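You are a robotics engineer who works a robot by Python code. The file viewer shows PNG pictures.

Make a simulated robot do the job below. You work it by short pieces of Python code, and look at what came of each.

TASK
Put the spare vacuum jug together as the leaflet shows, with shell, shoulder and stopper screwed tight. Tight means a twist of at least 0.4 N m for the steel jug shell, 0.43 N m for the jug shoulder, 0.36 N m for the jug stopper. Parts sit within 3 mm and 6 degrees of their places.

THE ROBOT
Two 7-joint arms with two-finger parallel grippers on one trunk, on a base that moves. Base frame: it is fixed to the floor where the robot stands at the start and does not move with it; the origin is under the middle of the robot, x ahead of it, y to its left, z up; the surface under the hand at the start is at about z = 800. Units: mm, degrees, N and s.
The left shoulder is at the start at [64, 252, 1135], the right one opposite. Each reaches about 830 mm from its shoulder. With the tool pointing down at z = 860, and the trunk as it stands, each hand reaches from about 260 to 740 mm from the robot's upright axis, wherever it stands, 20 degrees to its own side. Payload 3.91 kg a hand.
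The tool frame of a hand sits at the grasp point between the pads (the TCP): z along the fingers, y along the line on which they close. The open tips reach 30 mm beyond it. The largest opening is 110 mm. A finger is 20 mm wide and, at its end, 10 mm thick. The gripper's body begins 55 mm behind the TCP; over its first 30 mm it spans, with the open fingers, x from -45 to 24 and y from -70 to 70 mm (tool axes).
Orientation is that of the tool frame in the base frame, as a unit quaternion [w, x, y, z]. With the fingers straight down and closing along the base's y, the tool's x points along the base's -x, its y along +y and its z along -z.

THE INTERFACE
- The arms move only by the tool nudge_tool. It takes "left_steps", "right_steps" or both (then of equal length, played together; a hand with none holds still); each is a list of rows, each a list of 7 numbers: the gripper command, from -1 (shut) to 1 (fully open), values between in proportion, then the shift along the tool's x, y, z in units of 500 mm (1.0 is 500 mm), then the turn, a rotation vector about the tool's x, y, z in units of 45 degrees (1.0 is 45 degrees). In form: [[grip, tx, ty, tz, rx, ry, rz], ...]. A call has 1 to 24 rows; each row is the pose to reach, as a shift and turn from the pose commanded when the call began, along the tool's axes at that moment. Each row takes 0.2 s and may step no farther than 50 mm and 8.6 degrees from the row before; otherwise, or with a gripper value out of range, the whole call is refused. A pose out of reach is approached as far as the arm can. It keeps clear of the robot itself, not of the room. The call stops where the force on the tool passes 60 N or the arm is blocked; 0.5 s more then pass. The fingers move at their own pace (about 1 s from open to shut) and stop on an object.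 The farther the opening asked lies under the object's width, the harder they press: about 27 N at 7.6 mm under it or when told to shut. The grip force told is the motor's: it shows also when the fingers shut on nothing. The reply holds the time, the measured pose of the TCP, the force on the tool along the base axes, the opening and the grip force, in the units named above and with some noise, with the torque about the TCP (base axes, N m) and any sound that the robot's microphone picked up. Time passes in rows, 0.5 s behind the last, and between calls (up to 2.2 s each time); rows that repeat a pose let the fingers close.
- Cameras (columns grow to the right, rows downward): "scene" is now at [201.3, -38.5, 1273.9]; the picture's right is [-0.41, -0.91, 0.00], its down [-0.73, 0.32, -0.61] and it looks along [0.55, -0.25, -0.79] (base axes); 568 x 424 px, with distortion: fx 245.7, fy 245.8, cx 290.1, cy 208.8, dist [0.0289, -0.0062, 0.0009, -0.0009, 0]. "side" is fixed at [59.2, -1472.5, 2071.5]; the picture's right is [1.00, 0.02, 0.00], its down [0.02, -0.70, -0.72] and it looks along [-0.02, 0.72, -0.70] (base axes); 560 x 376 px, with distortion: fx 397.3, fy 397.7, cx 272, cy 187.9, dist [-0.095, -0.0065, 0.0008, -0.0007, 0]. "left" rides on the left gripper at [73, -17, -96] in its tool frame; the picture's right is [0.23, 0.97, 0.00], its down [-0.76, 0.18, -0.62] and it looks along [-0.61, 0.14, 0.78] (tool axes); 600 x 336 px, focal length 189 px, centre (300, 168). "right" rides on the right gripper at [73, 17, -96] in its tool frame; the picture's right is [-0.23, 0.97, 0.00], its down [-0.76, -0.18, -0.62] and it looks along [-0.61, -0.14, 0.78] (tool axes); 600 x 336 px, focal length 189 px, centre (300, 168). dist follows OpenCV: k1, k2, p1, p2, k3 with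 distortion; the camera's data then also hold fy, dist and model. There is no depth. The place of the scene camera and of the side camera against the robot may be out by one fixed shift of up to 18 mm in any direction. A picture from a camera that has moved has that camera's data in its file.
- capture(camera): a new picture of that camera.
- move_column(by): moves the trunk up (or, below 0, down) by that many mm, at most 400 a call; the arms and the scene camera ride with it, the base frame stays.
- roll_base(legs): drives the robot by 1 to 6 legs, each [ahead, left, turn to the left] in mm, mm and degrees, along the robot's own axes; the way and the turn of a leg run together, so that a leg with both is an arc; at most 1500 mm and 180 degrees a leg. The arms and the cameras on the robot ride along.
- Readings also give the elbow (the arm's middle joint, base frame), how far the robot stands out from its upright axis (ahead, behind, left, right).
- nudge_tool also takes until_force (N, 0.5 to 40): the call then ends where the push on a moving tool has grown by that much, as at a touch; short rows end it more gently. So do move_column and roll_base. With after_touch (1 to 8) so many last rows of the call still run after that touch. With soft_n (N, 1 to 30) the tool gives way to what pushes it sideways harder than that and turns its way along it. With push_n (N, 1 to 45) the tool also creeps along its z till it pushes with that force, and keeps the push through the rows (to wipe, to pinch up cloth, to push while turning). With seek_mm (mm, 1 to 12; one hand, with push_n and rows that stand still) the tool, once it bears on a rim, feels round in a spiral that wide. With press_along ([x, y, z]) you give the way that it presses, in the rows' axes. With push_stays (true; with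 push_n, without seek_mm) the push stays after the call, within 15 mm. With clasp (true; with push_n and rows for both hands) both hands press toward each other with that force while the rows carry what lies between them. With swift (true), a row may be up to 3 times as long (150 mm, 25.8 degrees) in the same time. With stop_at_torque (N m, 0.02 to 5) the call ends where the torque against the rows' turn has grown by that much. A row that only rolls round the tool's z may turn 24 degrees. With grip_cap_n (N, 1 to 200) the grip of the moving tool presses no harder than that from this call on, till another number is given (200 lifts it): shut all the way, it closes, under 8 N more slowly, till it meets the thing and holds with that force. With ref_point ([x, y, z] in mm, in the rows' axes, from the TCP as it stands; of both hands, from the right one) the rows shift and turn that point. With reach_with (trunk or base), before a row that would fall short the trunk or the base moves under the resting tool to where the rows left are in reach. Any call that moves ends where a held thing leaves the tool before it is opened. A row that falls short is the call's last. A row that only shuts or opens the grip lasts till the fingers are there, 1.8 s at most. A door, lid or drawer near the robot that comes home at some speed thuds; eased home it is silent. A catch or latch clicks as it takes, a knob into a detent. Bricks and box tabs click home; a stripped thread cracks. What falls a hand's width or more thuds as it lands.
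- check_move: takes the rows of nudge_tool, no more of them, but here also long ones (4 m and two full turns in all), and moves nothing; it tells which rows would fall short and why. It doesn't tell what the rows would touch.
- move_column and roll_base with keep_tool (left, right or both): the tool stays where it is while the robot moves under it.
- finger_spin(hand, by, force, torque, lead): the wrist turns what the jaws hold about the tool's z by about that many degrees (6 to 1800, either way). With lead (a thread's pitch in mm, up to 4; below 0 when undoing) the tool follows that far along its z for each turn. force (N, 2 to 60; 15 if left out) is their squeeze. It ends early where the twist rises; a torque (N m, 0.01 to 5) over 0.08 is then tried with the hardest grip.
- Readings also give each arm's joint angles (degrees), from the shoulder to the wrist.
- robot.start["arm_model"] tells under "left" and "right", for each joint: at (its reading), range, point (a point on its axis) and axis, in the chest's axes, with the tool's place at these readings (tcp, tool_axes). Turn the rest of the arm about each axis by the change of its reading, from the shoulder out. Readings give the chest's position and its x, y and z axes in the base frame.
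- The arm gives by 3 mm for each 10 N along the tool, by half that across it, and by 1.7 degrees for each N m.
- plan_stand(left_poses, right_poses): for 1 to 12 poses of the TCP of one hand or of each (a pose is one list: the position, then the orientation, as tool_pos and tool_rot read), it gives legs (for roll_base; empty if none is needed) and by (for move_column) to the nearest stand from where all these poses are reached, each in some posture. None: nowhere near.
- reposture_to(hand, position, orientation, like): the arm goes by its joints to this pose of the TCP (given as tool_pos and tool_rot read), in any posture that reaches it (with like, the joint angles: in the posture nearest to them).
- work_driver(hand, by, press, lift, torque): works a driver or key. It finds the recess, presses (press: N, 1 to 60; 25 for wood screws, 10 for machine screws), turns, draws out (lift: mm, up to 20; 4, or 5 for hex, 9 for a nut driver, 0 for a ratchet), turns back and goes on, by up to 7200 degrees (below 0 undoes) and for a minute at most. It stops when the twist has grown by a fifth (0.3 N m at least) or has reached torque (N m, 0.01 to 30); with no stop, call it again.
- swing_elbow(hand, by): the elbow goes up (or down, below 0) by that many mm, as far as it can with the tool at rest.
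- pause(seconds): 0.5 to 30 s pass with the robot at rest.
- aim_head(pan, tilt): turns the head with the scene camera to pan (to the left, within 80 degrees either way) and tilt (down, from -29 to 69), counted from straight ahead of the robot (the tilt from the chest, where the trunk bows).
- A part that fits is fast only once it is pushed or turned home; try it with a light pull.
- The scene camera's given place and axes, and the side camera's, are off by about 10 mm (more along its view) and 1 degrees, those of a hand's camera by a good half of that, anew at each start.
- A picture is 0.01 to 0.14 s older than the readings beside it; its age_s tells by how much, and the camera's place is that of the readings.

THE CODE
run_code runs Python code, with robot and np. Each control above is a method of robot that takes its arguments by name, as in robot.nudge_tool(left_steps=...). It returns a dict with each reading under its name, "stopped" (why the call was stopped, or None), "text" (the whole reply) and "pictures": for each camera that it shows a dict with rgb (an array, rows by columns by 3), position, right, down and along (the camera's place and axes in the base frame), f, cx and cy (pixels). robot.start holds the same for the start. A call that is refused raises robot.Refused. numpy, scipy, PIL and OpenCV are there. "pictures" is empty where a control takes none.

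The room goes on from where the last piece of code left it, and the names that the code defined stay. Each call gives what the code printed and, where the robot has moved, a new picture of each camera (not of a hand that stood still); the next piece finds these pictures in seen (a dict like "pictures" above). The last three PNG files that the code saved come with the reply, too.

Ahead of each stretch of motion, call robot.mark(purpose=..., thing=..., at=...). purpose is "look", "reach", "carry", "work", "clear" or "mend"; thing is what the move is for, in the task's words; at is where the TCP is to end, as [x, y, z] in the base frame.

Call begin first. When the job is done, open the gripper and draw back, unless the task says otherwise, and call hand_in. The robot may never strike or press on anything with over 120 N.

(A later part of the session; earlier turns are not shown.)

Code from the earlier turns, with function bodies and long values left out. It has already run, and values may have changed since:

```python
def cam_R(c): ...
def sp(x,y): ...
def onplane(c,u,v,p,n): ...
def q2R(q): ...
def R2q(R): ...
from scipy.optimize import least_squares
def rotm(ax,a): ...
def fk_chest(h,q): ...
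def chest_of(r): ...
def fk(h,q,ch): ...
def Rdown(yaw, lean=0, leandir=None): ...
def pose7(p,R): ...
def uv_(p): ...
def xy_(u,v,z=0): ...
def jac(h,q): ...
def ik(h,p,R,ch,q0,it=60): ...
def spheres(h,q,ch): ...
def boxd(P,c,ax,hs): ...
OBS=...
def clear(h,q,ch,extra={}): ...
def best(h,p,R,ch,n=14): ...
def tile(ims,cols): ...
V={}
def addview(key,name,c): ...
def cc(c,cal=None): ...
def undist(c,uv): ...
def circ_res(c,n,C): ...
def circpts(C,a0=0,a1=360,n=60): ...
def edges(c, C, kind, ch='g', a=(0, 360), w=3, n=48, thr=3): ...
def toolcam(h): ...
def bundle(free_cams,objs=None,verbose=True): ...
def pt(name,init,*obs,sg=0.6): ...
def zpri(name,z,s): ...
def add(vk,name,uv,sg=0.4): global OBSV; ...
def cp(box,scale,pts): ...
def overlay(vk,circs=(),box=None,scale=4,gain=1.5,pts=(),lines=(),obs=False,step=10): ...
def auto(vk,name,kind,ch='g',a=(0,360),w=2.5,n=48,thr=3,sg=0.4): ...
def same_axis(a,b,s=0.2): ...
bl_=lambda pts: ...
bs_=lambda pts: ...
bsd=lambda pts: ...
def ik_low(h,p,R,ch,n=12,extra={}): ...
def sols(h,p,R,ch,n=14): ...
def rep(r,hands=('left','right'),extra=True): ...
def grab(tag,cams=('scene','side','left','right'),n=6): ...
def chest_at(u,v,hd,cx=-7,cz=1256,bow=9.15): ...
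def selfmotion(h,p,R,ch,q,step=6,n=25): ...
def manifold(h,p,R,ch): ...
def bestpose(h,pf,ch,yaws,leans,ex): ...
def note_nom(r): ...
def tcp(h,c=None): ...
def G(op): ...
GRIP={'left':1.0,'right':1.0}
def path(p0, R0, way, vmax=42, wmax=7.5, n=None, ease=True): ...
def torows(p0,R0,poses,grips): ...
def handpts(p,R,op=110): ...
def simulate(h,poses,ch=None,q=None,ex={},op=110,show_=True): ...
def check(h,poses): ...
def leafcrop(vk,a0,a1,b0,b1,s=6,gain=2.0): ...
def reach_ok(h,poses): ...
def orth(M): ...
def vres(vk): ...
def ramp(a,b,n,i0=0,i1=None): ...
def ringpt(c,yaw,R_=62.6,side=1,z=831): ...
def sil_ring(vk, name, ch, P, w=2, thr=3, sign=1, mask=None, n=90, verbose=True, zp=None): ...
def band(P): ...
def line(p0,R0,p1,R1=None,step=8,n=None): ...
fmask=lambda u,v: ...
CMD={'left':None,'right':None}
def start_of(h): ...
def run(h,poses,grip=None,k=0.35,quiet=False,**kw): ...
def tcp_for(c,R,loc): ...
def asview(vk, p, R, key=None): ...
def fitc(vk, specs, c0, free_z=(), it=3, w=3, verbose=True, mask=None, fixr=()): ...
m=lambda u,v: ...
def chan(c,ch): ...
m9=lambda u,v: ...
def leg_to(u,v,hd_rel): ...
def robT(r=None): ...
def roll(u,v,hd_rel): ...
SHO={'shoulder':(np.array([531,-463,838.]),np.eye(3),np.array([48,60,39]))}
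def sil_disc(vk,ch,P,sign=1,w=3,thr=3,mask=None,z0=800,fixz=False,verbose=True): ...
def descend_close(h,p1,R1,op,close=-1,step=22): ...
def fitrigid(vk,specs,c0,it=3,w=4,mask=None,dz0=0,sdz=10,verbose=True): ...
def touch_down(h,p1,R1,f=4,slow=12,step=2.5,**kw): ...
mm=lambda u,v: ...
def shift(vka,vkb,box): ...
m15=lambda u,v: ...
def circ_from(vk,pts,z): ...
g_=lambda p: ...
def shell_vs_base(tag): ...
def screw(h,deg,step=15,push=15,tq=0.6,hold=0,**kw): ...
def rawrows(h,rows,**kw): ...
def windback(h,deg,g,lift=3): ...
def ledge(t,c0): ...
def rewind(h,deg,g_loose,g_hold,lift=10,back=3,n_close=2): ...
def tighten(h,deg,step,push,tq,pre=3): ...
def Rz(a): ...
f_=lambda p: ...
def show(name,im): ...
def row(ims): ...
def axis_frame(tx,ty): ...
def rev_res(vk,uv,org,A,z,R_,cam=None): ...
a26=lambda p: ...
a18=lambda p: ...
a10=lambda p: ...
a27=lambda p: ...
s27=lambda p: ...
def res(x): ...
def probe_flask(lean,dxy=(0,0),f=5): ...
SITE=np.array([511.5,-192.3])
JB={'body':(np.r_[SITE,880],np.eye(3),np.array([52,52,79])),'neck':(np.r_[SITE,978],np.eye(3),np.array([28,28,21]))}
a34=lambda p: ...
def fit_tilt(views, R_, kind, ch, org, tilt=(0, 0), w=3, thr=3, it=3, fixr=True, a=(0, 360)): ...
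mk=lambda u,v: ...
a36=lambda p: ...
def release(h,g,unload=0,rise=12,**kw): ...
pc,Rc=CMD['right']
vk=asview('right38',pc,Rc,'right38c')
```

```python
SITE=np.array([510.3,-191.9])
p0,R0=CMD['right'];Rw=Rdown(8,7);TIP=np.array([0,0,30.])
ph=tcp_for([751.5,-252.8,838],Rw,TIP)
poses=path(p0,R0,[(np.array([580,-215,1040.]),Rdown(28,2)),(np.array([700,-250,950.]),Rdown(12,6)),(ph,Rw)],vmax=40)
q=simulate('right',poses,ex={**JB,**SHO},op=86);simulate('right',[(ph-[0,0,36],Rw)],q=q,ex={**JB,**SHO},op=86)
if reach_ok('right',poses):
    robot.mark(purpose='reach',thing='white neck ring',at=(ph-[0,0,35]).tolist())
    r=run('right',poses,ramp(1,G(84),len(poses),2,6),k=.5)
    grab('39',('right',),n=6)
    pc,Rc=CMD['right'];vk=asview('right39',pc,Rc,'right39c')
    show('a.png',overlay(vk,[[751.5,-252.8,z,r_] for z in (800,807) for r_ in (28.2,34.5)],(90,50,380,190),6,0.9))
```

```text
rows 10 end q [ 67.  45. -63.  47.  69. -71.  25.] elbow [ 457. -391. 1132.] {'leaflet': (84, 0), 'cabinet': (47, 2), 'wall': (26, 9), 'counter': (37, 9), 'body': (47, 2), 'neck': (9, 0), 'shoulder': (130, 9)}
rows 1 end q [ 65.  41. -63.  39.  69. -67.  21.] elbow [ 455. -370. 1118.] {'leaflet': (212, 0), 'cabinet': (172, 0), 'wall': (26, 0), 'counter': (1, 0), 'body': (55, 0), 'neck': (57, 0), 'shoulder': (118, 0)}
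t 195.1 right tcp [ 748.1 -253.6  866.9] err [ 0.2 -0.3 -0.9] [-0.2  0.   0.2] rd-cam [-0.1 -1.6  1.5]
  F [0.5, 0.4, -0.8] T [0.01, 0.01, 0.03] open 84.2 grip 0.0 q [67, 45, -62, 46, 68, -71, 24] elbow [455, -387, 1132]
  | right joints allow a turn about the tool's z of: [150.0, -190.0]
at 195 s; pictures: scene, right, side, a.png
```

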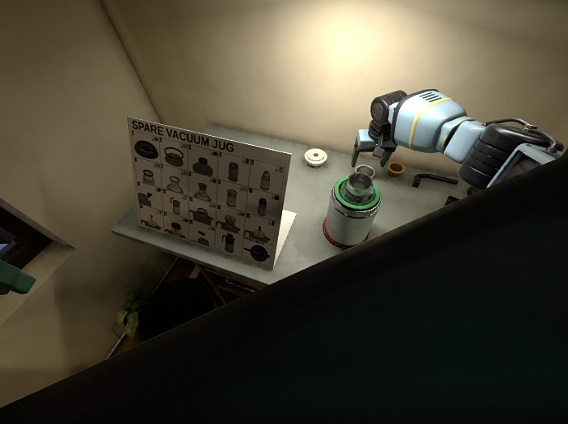

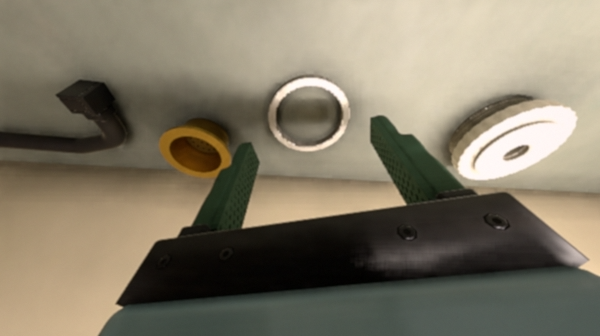

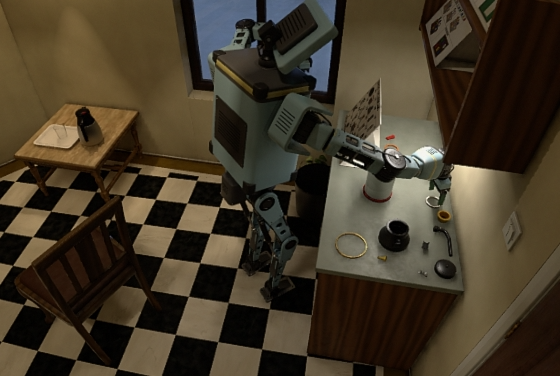

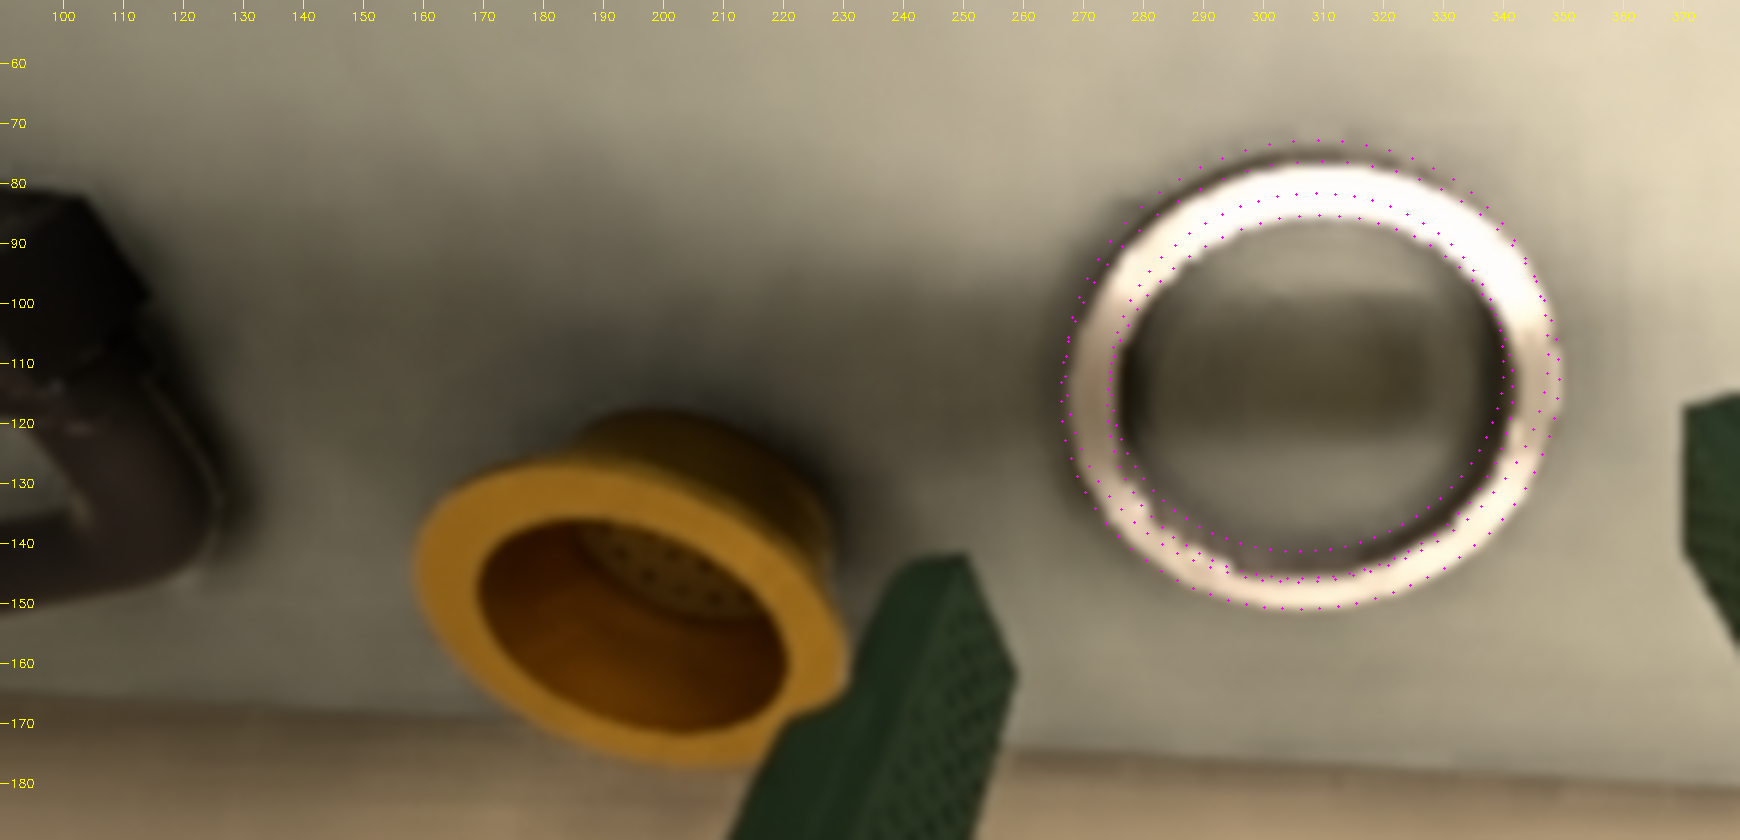

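```python
xw=fitrigid(vk,[[806.5,31.4,'ridge','g',(0,360),1]],[751.5,-252.8],sdz=.01,w=3)
pg=tcp_for([xw[0],xw[1],802.2],Rw,TIP)
p0,R0=CMD['right'];poses=line(p0,R0,pg+[0,0,9],Rw,n=3)+line(pg+[0,0,9],Rw,pg,n=3)
r=run('right',poses,G(78),until_force=4,k=.4)
p0,R0=CMD['right'];r=run('right',[(p0+([0,0,.7] if r['stopped'] else 0),R0)],-1,k=.3)
if 65<r['right_opening']<71:
    p0,R0=CMD['right'];WL=R0.T@(np.r_[xw[:2],800]-p0);print(WL)
    Rw2=Rdown(25,7);ph=tcp_for(np.r_[SITE,1006],Rw2,WL)
    poses=path(p0,R0,[(p0+[-6,0,45],Rw),(np.array([660,-235,1000.]),Rdown(15,7)),(np.array([570,-208,1052.]),Rw2),(ph,Rw2)],vmax=38)
    q=simulate('right',poses,ex={**JB,**SHO},op=68)
    if reach_ok('right',poses):
        robot.mark(purpose='carry',thing='white neck ring',at=(ph-[0,0,28]).tolist())
        r=run('right',poses,k=.5)
        grab('40',('right','scene'),n=6)
        pc,Rc=CMD['right'];vk=asview('right40',pc,Rc,'right40c');wc=pc+Rc@WL;print(wc)
        show('a.png',row([overlay(vk,[[*SITE,998,27.7],[*SITE,962.5,52.4],[wc[0],wc[1],wc[2]+6.5,34.5]],(235,25,385,185),6,1.1),overlay('scene40',[],(328,155,392,215),13,1.5)]))
```

```text
right39c centre [ 750.94 -254.03] dz -0.0 n [55] mean res [-0.03] rms 0.85
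t 197.2 right tcp [ 747.5 -257.6  830.9] err [ 0.2 -3.1 -1.1] [-0.2 -0.1 -0.2] rd-cam [ 1.2  0.1 -0.1]
  F [-0.3, 0.1, 1.7] T [0.0, 0.04, 0.0] open 78.1 grip 0.4 q [65, 41, -62, 38, 68, -67, 21] elbow [452, -369, 1116]
  | right joints allow a turn about the tool's z of: [150.0, -190.0]
t 198.2 right tcp [ 747.3 -258.   830.9] err [-0.  -2.2 -0.7] [-0.  -0.  -0.1] rd-cam [ 1.4  0.1 -0.1]
  F [0.7, 0.0, 0.4] T [-0.02, 0.01, -0.02] open 67.8 grip 26.8 q [65, 41, -62, 39, 68, -67, 21] elbow [453, -372, 1117]
  | right joints allow a turn about the tool's z of: [150.0, -190.0]
[-5.74667528e-03  1.92978701e+00  3.15845575e+01]
rows 12 end q [ 67.  68. -58. 123.  75. -94.  59.] elbow [ 430. -506. 1189.] {'leaflet': (84, 11), 'cabinet': (45, 7), 'wall': (28, 0), 'counter': (21, 0), 'body': (47, 11), 'neck': (7, 11), 'shoulder': (120, 0)}
t 201.0 right tcp [ 509.8 -195.6 1037.5] err [ 2.2 -0.3  0.2] [-0.1  0.2 -0.1] rd-cam [-1.5  0.5  0.2]
  F [0.3, -0.5, 0.1] T [0.01, 0.02, 0.0] open 67.8 grip 26.5 q [69, 68, -61, 122, 76, -93, 59] elbow [430, -505, 1193]
  | right joints allow a turn about the tool's z of: [110.0, -230.0]
[ 511.35339453 -192.0671115  1006.08964452]
at 201 s; pictures: scene, right, side, a.png
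```

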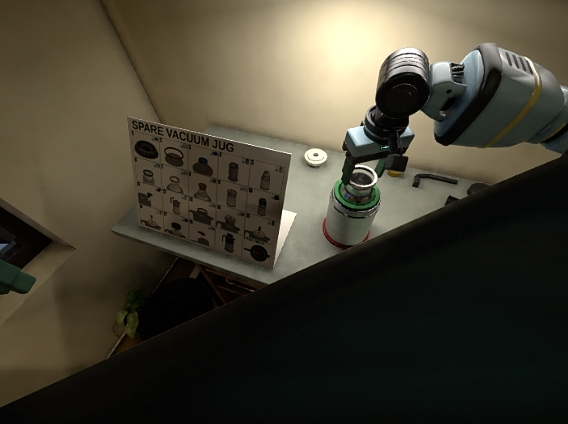

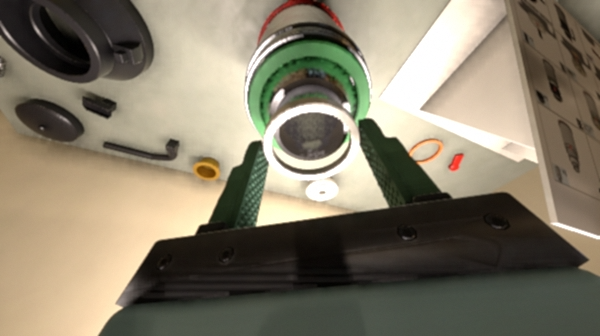

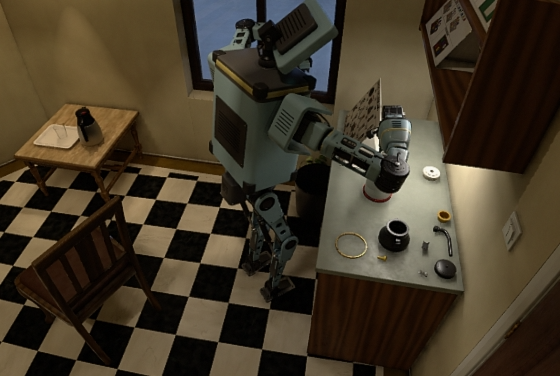

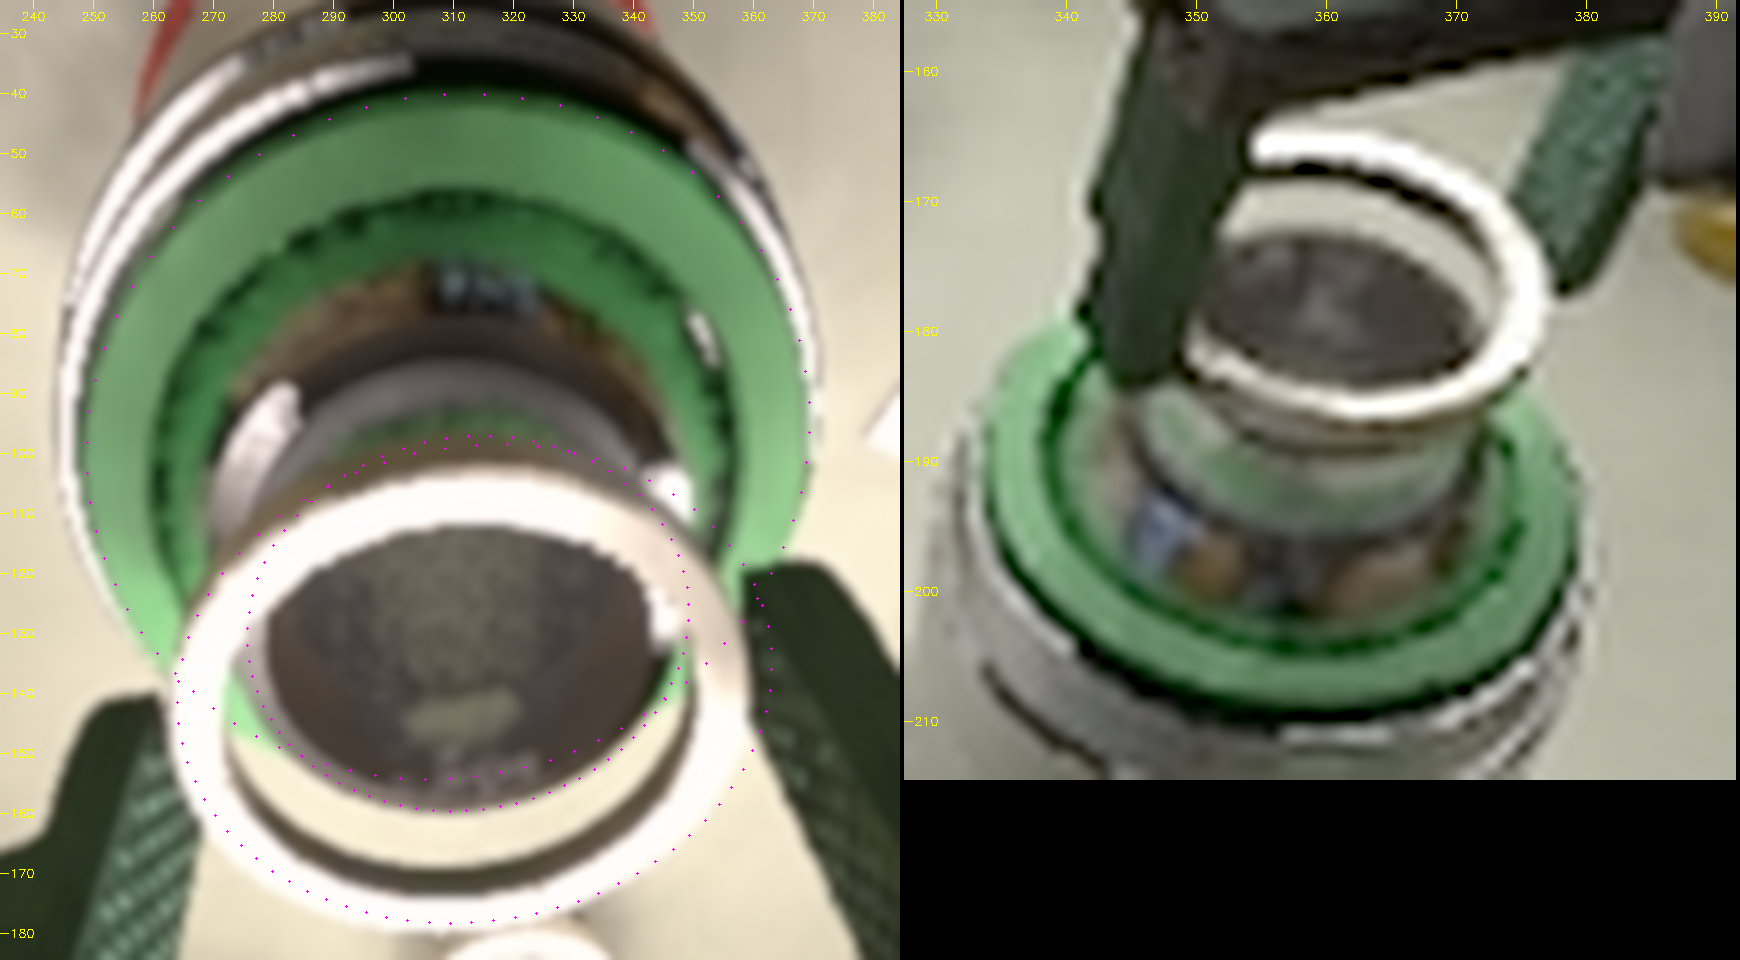

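```python
zt=wc[2]+6.5
a40=lambda p:cp((235,25),6,p)
inner=a40([(490,524),(350,556),(222,740),(260,820),(440,897),(600,865),(695,715),(620,550)]);outer=a40([(490,467),(330,500),(168,720),(230,860),(440,934),(640,885),(750,690),(660,520)])
for z in (zt-1.5,zt,zt+1.5): print(round(z,1),circ_from(vk,inner,z),circ_from(vk,outer,z))
nk=a40([(243,640),(300,750),(450,813),(580,778),(660,700)]);print('neck',circ_from(vk,nk,998),circ_from(vk,nk,997))
xg=fitrigid(vk,[[962.5,52.4,'-','green',(0,360),3],[962.5,42.3,'valley','g',(120,290),1]],SITE,mask=lambda u,v:v<112 or (u<258 and v<132),w=2.5,sdz=1)
xt=fit_tilt([(vk,lambda u,v:u<352 or v>150,np.zeros(3))],31.3,'ridge','g',[wc[0]+1,wc[1]-1.5,zt],thr=1)
```

```text
1011.1 [ 514.49 -192.24   28.57    0.65] [ 5.1546e+02 -1.9231e+02  3.5200e+01  5.0000e-01]
1012.6 [ 513.34 -192.67   28.17    0.64] [ 5.1430e+02 -1.9275e+02  3.4700e+01  4.9000e-01]
1014.1 [ 512.19 -193.11   27.77    0.63] [ 5.1314e+02 -1.9318e+02  3.4210e+01  4.9000e-01]
neck [ 5.1043e+02 -1.9198e+02  2.7680e+01  4.0000e-01] [ 5.1108e+02 -1.9172e+02  2.7910e+01  4.0000e-01]
right40c centre [ 510.74 -192.34] dz 0.62 n [31, 54] mean res [0.69, -0.25] rms 0.69
centre [ 510.  -195.2 1015.7] axis lean [2.7 3. ] r 31.3 [78] 0.71
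at 201 s; pictures: none, as the robot has not moved
```

```python
import inspect
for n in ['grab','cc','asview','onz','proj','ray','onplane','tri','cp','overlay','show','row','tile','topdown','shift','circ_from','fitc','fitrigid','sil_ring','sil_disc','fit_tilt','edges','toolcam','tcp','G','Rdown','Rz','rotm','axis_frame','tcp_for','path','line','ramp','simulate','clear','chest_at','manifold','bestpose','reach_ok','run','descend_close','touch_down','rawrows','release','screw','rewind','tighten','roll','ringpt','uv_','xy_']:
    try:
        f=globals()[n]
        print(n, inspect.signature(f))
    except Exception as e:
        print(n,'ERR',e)
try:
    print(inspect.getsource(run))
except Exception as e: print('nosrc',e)
print(CMD['right'][0], GRIP, TIP)
print(list(V.keys()))
print(OBS, JB, SHO)
```

```text
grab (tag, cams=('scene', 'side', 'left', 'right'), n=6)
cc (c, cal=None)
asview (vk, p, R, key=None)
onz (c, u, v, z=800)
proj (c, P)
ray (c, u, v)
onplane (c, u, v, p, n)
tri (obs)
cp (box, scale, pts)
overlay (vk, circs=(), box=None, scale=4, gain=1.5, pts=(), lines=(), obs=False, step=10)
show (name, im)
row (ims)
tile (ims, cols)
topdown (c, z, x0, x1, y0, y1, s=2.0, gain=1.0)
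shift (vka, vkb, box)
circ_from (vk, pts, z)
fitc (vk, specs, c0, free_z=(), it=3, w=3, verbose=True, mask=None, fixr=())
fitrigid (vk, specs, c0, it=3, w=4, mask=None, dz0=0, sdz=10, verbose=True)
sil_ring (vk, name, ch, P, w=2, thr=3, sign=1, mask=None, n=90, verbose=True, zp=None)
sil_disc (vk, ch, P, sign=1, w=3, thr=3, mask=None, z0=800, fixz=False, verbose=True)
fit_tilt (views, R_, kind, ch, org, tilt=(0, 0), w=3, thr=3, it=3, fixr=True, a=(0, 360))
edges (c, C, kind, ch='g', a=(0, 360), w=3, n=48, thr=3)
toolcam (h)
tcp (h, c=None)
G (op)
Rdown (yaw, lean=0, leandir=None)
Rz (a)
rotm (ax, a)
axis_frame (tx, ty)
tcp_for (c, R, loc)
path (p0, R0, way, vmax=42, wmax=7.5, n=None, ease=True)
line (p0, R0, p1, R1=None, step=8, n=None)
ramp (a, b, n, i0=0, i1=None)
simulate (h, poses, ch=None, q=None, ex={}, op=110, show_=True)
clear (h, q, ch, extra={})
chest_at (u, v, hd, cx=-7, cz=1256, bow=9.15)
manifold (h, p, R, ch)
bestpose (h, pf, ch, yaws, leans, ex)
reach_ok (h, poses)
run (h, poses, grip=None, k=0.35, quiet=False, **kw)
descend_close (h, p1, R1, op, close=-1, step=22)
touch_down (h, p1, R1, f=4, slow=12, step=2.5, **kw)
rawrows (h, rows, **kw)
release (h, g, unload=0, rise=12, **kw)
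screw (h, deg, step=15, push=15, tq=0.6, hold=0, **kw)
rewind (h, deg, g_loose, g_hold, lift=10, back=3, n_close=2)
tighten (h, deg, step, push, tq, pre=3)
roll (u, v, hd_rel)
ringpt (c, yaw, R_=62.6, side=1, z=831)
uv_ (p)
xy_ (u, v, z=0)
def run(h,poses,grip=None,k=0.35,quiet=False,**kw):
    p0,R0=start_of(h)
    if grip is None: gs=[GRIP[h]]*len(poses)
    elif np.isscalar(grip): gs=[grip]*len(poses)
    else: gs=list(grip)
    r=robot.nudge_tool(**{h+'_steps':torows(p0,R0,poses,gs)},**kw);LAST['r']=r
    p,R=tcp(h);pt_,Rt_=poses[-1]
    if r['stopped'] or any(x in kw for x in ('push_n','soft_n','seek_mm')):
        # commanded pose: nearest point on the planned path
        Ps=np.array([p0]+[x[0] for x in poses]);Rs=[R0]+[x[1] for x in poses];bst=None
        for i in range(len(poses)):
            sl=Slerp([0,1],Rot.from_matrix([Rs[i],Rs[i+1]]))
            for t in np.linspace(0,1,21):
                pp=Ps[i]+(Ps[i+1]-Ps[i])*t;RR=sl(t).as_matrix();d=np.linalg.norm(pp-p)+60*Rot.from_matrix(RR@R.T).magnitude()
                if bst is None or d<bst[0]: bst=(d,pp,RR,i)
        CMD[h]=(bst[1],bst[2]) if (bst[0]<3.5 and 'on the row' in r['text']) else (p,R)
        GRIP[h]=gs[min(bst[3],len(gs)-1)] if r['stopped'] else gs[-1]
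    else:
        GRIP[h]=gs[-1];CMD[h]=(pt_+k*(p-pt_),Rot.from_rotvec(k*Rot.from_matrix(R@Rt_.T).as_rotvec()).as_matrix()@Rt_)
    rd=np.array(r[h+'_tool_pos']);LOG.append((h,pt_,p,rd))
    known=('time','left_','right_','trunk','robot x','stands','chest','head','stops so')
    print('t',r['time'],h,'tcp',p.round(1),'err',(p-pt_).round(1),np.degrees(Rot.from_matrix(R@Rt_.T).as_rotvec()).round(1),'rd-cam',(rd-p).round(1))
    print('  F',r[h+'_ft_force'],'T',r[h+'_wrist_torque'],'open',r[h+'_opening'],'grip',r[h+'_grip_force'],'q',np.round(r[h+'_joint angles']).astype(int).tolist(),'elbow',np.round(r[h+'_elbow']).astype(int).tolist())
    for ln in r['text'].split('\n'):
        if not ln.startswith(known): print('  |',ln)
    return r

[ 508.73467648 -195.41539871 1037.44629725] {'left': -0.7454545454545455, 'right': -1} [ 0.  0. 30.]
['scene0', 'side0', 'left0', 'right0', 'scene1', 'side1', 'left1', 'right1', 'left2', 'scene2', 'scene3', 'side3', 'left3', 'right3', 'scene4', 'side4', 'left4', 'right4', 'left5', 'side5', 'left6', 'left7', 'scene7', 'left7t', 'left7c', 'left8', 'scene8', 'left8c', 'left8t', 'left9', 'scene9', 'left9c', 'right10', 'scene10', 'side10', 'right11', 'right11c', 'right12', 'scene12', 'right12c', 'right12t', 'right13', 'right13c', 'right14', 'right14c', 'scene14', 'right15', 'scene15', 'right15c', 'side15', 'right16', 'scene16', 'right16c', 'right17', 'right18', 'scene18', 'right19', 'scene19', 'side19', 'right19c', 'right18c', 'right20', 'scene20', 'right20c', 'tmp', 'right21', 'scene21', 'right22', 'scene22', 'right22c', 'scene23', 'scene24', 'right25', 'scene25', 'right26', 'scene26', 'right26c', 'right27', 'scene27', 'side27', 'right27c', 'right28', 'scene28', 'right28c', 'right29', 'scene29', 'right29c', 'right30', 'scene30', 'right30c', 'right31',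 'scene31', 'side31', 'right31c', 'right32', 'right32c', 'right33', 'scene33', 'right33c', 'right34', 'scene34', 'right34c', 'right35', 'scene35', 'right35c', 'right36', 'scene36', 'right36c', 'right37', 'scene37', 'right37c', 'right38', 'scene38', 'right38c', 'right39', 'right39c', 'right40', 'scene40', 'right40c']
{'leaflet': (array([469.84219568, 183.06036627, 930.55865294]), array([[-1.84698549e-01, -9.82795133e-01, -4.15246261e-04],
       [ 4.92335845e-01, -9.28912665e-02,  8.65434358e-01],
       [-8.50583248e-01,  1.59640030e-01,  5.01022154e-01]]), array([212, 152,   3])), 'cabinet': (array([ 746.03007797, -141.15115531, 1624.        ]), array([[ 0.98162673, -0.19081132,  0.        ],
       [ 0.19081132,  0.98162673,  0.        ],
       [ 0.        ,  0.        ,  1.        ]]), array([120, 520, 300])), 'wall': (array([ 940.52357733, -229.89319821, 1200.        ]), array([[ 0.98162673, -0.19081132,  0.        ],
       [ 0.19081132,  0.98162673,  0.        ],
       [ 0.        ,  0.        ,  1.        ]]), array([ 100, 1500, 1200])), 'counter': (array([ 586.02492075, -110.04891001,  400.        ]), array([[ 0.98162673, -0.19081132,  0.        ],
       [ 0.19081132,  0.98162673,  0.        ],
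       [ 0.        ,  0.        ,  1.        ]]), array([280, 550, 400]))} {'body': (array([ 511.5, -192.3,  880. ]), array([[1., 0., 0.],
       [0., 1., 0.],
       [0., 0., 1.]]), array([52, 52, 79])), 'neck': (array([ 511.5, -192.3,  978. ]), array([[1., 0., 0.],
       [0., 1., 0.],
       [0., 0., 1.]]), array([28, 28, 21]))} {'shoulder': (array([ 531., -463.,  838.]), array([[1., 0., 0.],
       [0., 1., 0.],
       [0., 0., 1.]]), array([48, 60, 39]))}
at 201 s; pictures: none, as the robot has not moved
```

```python
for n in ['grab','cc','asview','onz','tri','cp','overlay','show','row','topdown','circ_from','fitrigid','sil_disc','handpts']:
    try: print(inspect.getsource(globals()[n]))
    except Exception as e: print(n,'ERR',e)
show('a',overlay('right40c',[(510.6,-191.9,998,27.7),(513.8,-192.7,1012.6,34.7)],box=(170,60,430,300),scale=4,gain=1.2))
```

```text
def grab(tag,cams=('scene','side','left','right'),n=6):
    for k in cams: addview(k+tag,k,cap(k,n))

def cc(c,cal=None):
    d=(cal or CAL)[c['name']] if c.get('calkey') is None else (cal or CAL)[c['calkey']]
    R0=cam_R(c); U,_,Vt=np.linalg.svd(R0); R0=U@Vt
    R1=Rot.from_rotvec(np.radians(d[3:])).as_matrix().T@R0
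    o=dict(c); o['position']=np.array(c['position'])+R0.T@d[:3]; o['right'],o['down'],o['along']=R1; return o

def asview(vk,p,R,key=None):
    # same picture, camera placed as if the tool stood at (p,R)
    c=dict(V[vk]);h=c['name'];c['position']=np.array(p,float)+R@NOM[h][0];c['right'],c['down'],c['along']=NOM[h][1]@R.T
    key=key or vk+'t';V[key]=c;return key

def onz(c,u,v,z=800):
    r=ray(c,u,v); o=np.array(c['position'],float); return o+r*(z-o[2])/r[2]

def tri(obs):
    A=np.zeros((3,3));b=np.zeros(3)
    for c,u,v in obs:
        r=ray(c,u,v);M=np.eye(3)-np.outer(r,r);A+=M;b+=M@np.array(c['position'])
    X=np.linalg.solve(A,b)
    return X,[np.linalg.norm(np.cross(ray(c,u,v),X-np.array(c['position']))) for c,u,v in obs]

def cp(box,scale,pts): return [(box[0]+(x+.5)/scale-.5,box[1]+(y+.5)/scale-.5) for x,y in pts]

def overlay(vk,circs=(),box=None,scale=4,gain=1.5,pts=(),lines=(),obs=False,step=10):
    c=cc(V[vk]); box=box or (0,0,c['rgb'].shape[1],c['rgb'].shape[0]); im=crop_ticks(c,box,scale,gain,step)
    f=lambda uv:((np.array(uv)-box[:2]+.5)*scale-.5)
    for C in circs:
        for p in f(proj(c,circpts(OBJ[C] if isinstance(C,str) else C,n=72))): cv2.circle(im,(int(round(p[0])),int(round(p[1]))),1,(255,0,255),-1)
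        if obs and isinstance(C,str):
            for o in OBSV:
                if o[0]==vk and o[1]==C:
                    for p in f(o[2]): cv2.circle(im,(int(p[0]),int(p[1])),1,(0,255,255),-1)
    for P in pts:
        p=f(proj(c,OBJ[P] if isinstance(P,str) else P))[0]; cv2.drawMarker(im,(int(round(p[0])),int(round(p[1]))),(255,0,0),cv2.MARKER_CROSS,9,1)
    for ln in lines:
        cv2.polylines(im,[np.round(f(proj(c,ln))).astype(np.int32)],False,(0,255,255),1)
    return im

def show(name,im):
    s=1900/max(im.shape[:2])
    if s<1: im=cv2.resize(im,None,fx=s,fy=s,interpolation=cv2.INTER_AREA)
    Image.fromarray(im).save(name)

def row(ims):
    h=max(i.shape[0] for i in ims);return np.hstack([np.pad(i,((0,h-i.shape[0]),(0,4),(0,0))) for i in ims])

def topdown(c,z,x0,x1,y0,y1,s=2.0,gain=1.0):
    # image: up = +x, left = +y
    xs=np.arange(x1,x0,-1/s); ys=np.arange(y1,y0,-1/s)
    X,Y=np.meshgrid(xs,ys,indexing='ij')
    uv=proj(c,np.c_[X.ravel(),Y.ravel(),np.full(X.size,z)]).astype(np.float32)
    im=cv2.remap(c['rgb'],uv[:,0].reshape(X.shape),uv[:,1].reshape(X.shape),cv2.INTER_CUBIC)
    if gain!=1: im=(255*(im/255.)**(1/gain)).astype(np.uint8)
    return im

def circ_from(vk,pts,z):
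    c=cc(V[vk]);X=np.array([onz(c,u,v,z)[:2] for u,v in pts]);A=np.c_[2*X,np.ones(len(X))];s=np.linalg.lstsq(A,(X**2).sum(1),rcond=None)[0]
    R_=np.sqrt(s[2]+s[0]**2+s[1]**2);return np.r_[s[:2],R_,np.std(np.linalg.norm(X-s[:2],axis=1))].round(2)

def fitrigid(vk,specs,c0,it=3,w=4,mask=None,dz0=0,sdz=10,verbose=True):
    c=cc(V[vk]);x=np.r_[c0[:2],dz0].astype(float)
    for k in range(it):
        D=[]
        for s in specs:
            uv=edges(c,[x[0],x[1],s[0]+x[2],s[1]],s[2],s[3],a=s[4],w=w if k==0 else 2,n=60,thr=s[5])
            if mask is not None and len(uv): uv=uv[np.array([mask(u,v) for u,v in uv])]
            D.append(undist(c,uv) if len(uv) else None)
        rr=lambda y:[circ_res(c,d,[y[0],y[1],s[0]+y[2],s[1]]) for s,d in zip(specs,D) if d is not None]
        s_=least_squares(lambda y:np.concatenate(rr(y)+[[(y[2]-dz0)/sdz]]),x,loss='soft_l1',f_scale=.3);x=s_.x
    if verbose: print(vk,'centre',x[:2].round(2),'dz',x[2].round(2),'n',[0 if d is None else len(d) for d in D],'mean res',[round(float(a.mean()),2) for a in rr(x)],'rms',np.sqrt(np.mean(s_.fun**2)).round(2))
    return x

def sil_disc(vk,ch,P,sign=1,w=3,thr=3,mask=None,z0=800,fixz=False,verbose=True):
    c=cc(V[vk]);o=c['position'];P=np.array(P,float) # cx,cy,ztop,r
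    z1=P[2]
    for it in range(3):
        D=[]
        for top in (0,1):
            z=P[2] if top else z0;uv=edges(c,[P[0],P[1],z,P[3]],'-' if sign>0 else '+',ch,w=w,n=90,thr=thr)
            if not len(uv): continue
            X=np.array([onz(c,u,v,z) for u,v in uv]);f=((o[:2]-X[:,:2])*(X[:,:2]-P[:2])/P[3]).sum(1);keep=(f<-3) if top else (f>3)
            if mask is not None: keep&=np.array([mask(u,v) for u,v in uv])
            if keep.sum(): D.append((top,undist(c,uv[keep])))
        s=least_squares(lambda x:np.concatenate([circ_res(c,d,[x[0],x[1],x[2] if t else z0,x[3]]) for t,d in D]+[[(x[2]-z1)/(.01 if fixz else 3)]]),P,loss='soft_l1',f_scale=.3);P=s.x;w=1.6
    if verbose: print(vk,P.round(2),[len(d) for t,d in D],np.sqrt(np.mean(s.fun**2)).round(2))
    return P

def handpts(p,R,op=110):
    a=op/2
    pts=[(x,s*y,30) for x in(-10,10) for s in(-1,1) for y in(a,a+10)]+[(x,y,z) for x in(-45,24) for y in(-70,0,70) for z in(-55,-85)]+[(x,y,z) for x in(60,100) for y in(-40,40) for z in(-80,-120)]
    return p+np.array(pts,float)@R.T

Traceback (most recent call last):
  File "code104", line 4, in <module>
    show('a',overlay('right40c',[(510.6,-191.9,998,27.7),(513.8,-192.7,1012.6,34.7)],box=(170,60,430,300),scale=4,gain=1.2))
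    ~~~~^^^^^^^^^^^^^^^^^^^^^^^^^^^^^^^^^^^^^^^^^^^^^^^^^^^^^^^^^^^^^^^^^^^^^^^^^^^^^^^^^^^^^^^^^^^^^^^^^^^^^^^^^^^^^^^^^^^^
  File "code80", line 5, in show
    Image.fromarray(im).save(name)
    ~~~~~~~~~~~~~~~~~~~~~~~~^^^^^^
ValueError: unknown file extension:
at 201 s; pictures: none, as the robot has not moved
```

```python
show('a.png',overlay('right40c',[(510.6,-191.9,998,27.7),(513.8,-192.7,1012.6,34.7)],box=(170,60,430,300),scale=4,gain=1.2))
show('b.png',overlay('right39c',scale=3,gain=1.3,step=50))
show('c.png',overlay('scene40',scale=3,gain=1.3,step=50))
```

```text
at 201 s; pictures: a.png, b.png, c.png
```

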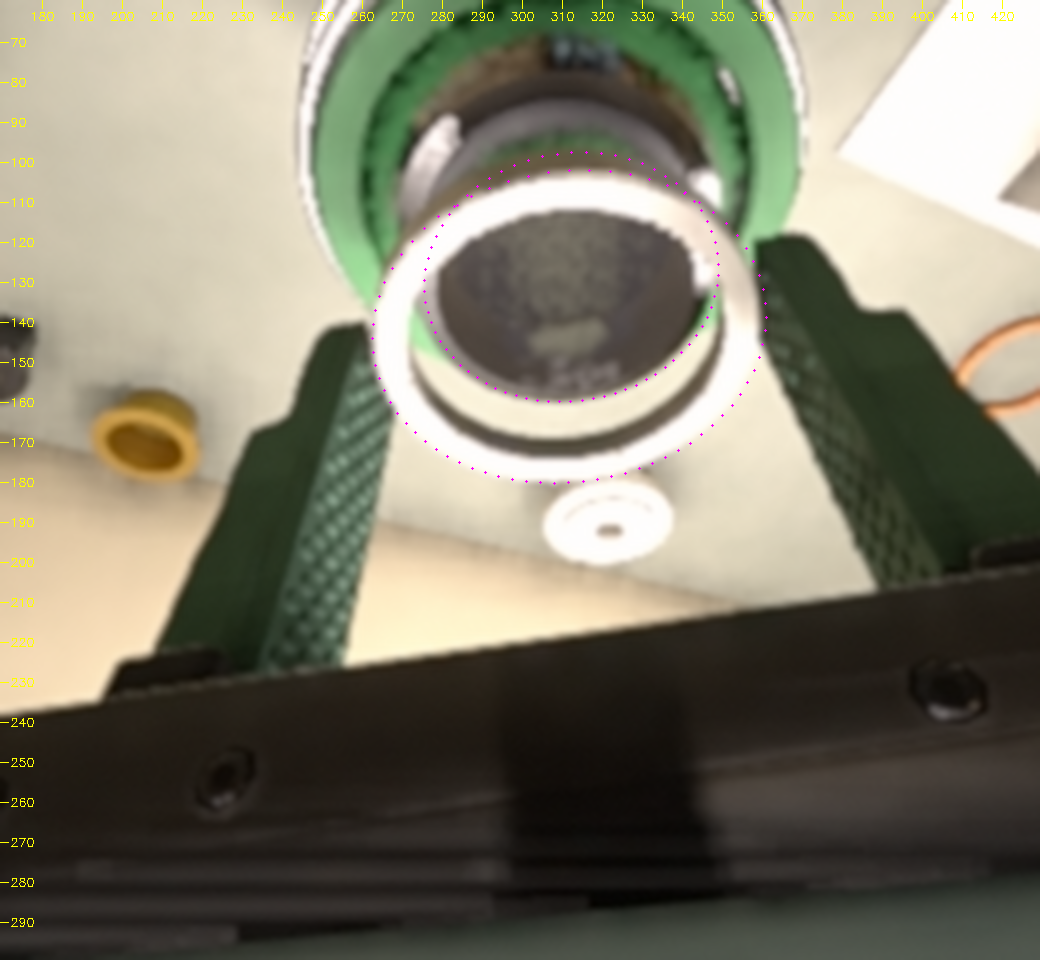

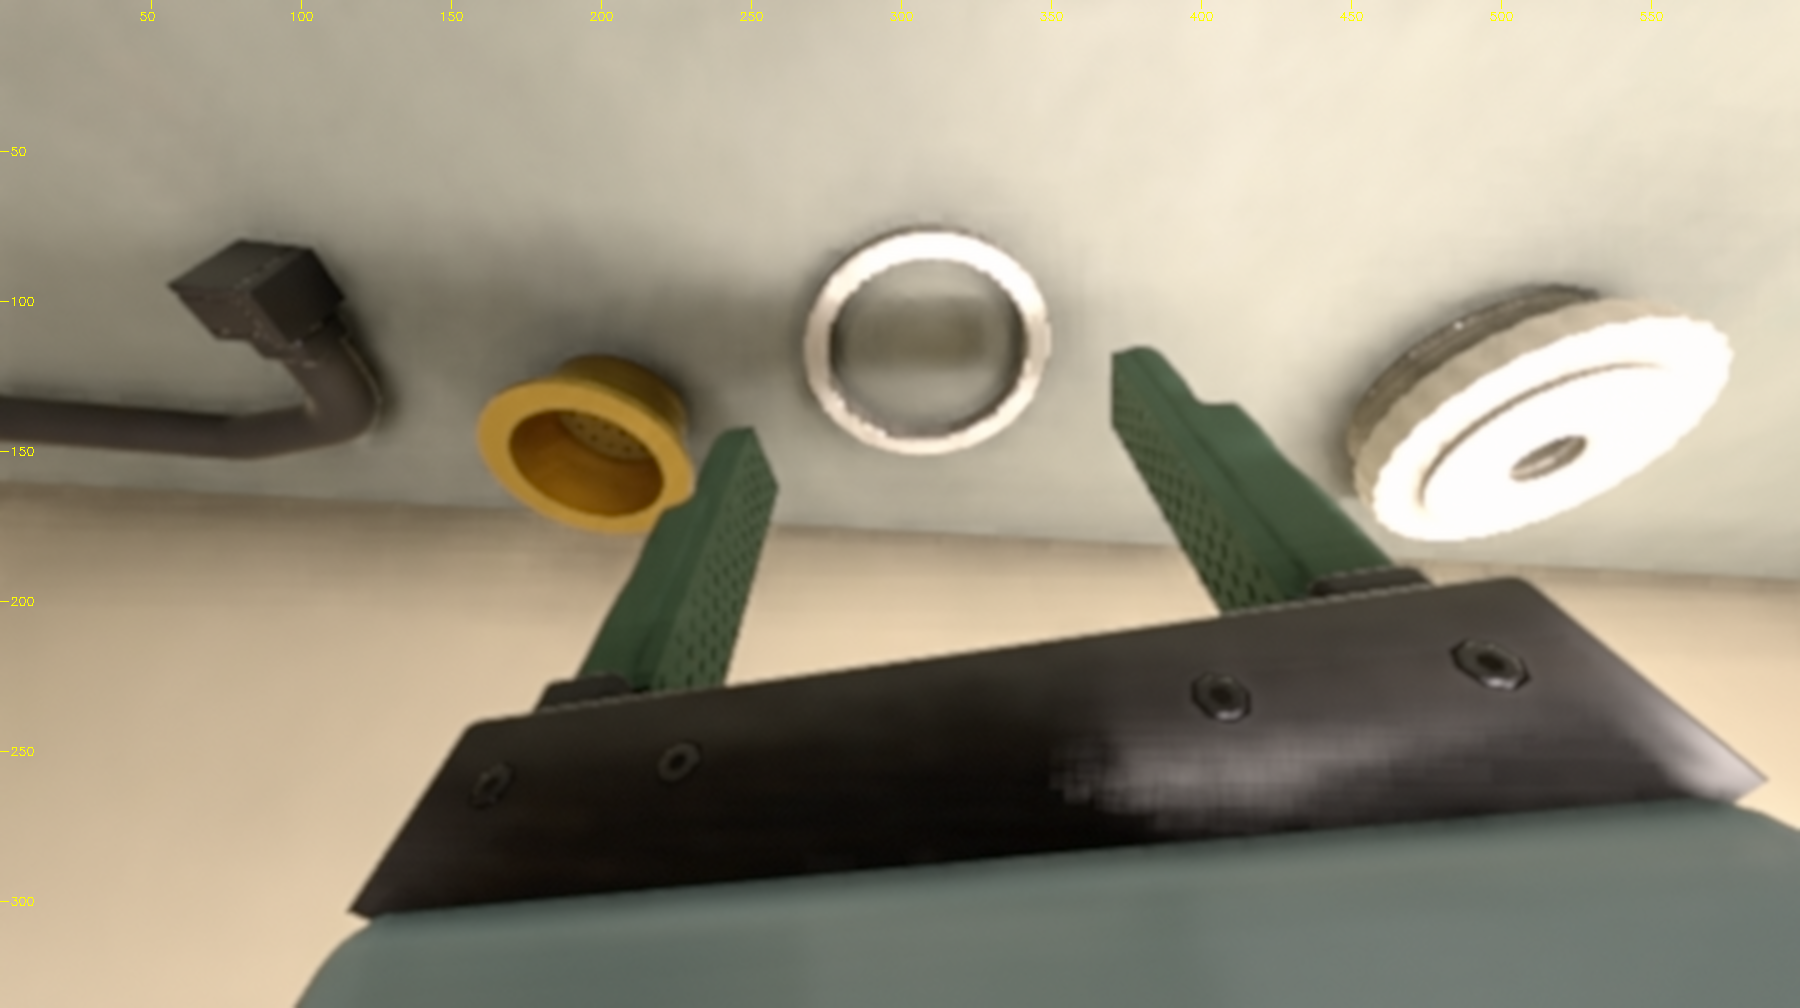

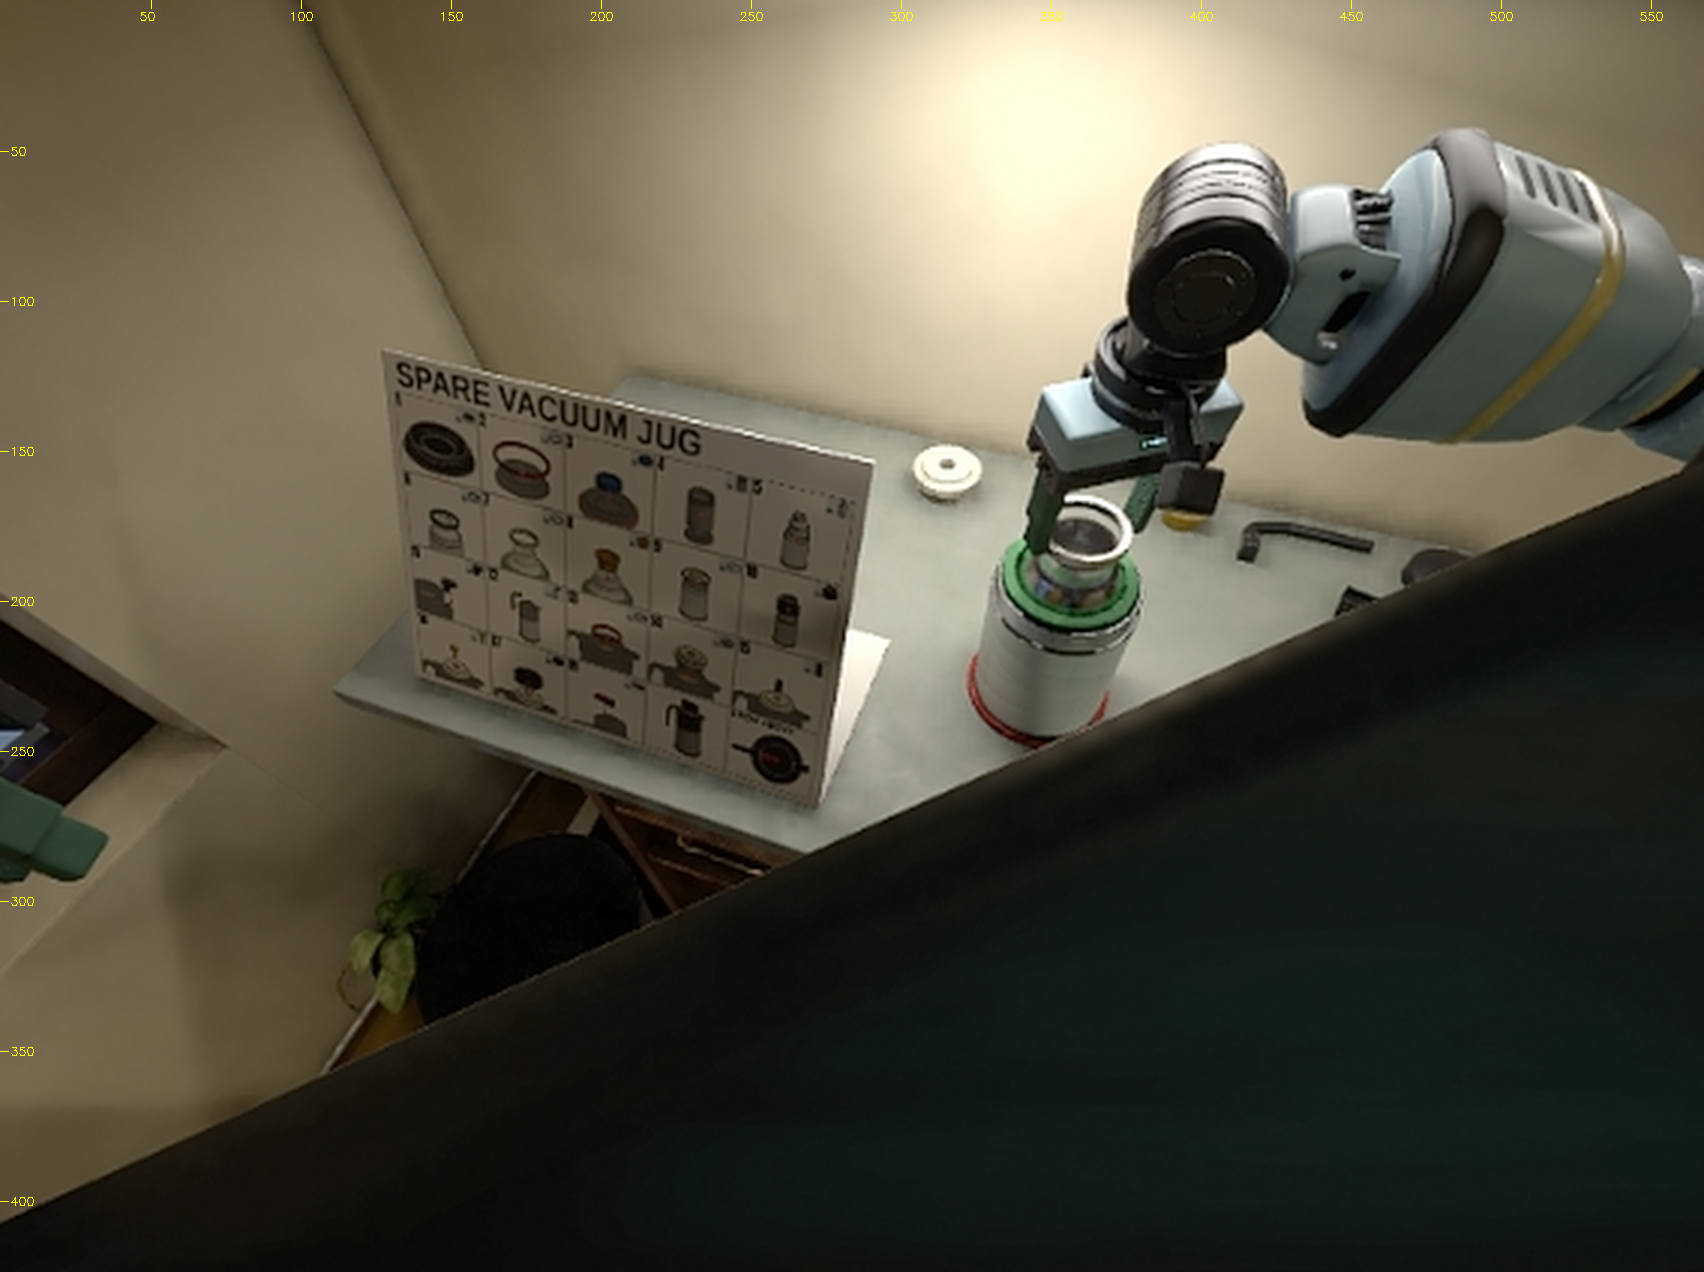

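```python
pc,Rc=CMD['right']
pt=np.r_[pc[:2]+[-3.0,0.8],1007.0]
robot.mark(purpose='carry',thing='white ring round the flask neck',at=[float(x) for x in (pt[0],pt[1],1009.5)])
poses=[(np.r_[pt[:2],1034.5],Rw2)]+line(np.r_[pt[:2],1034.5],Rw2,np.r_[pt[:2],1024],step=2.6)
poses+=line(poses[-1][0],Rw2,pt,step=3.5)
r=run('right',poses,until_force=4)
grab('41',('right','scene'));asview('right41',*CMD['right'],key='right41c')
show('a.png',overlay('right41c',[(510.6,-191.9,998,27.7)],box=(170,60,430,300),scale=4,gain=1.2))
```

```text
t 203.8 right tcp [ 506.1 -193.4 1011.9] err [0.3 1.2 4.9] [-0.1  0.2 -0.1] rd-cam [-0.5 -0.3  0.5]
  F [-0.2, 0.1, 0.4] T [0.02, -0.02, -0.01] open 67.8 grip 26.9 q [66, 68, -62, 122, 73, -90, 60] elbow [426, -507, 1186]
  | right joints allow a turn about the tool's z of: [110.0, -230.0]
  | stopped in row 11 (right hand): the force on the tool changed by as much as was asked; the commanded pose now lies on the row's line, as far along as the tool got
at 204 s; pictures: scene, right, side, a.png
```

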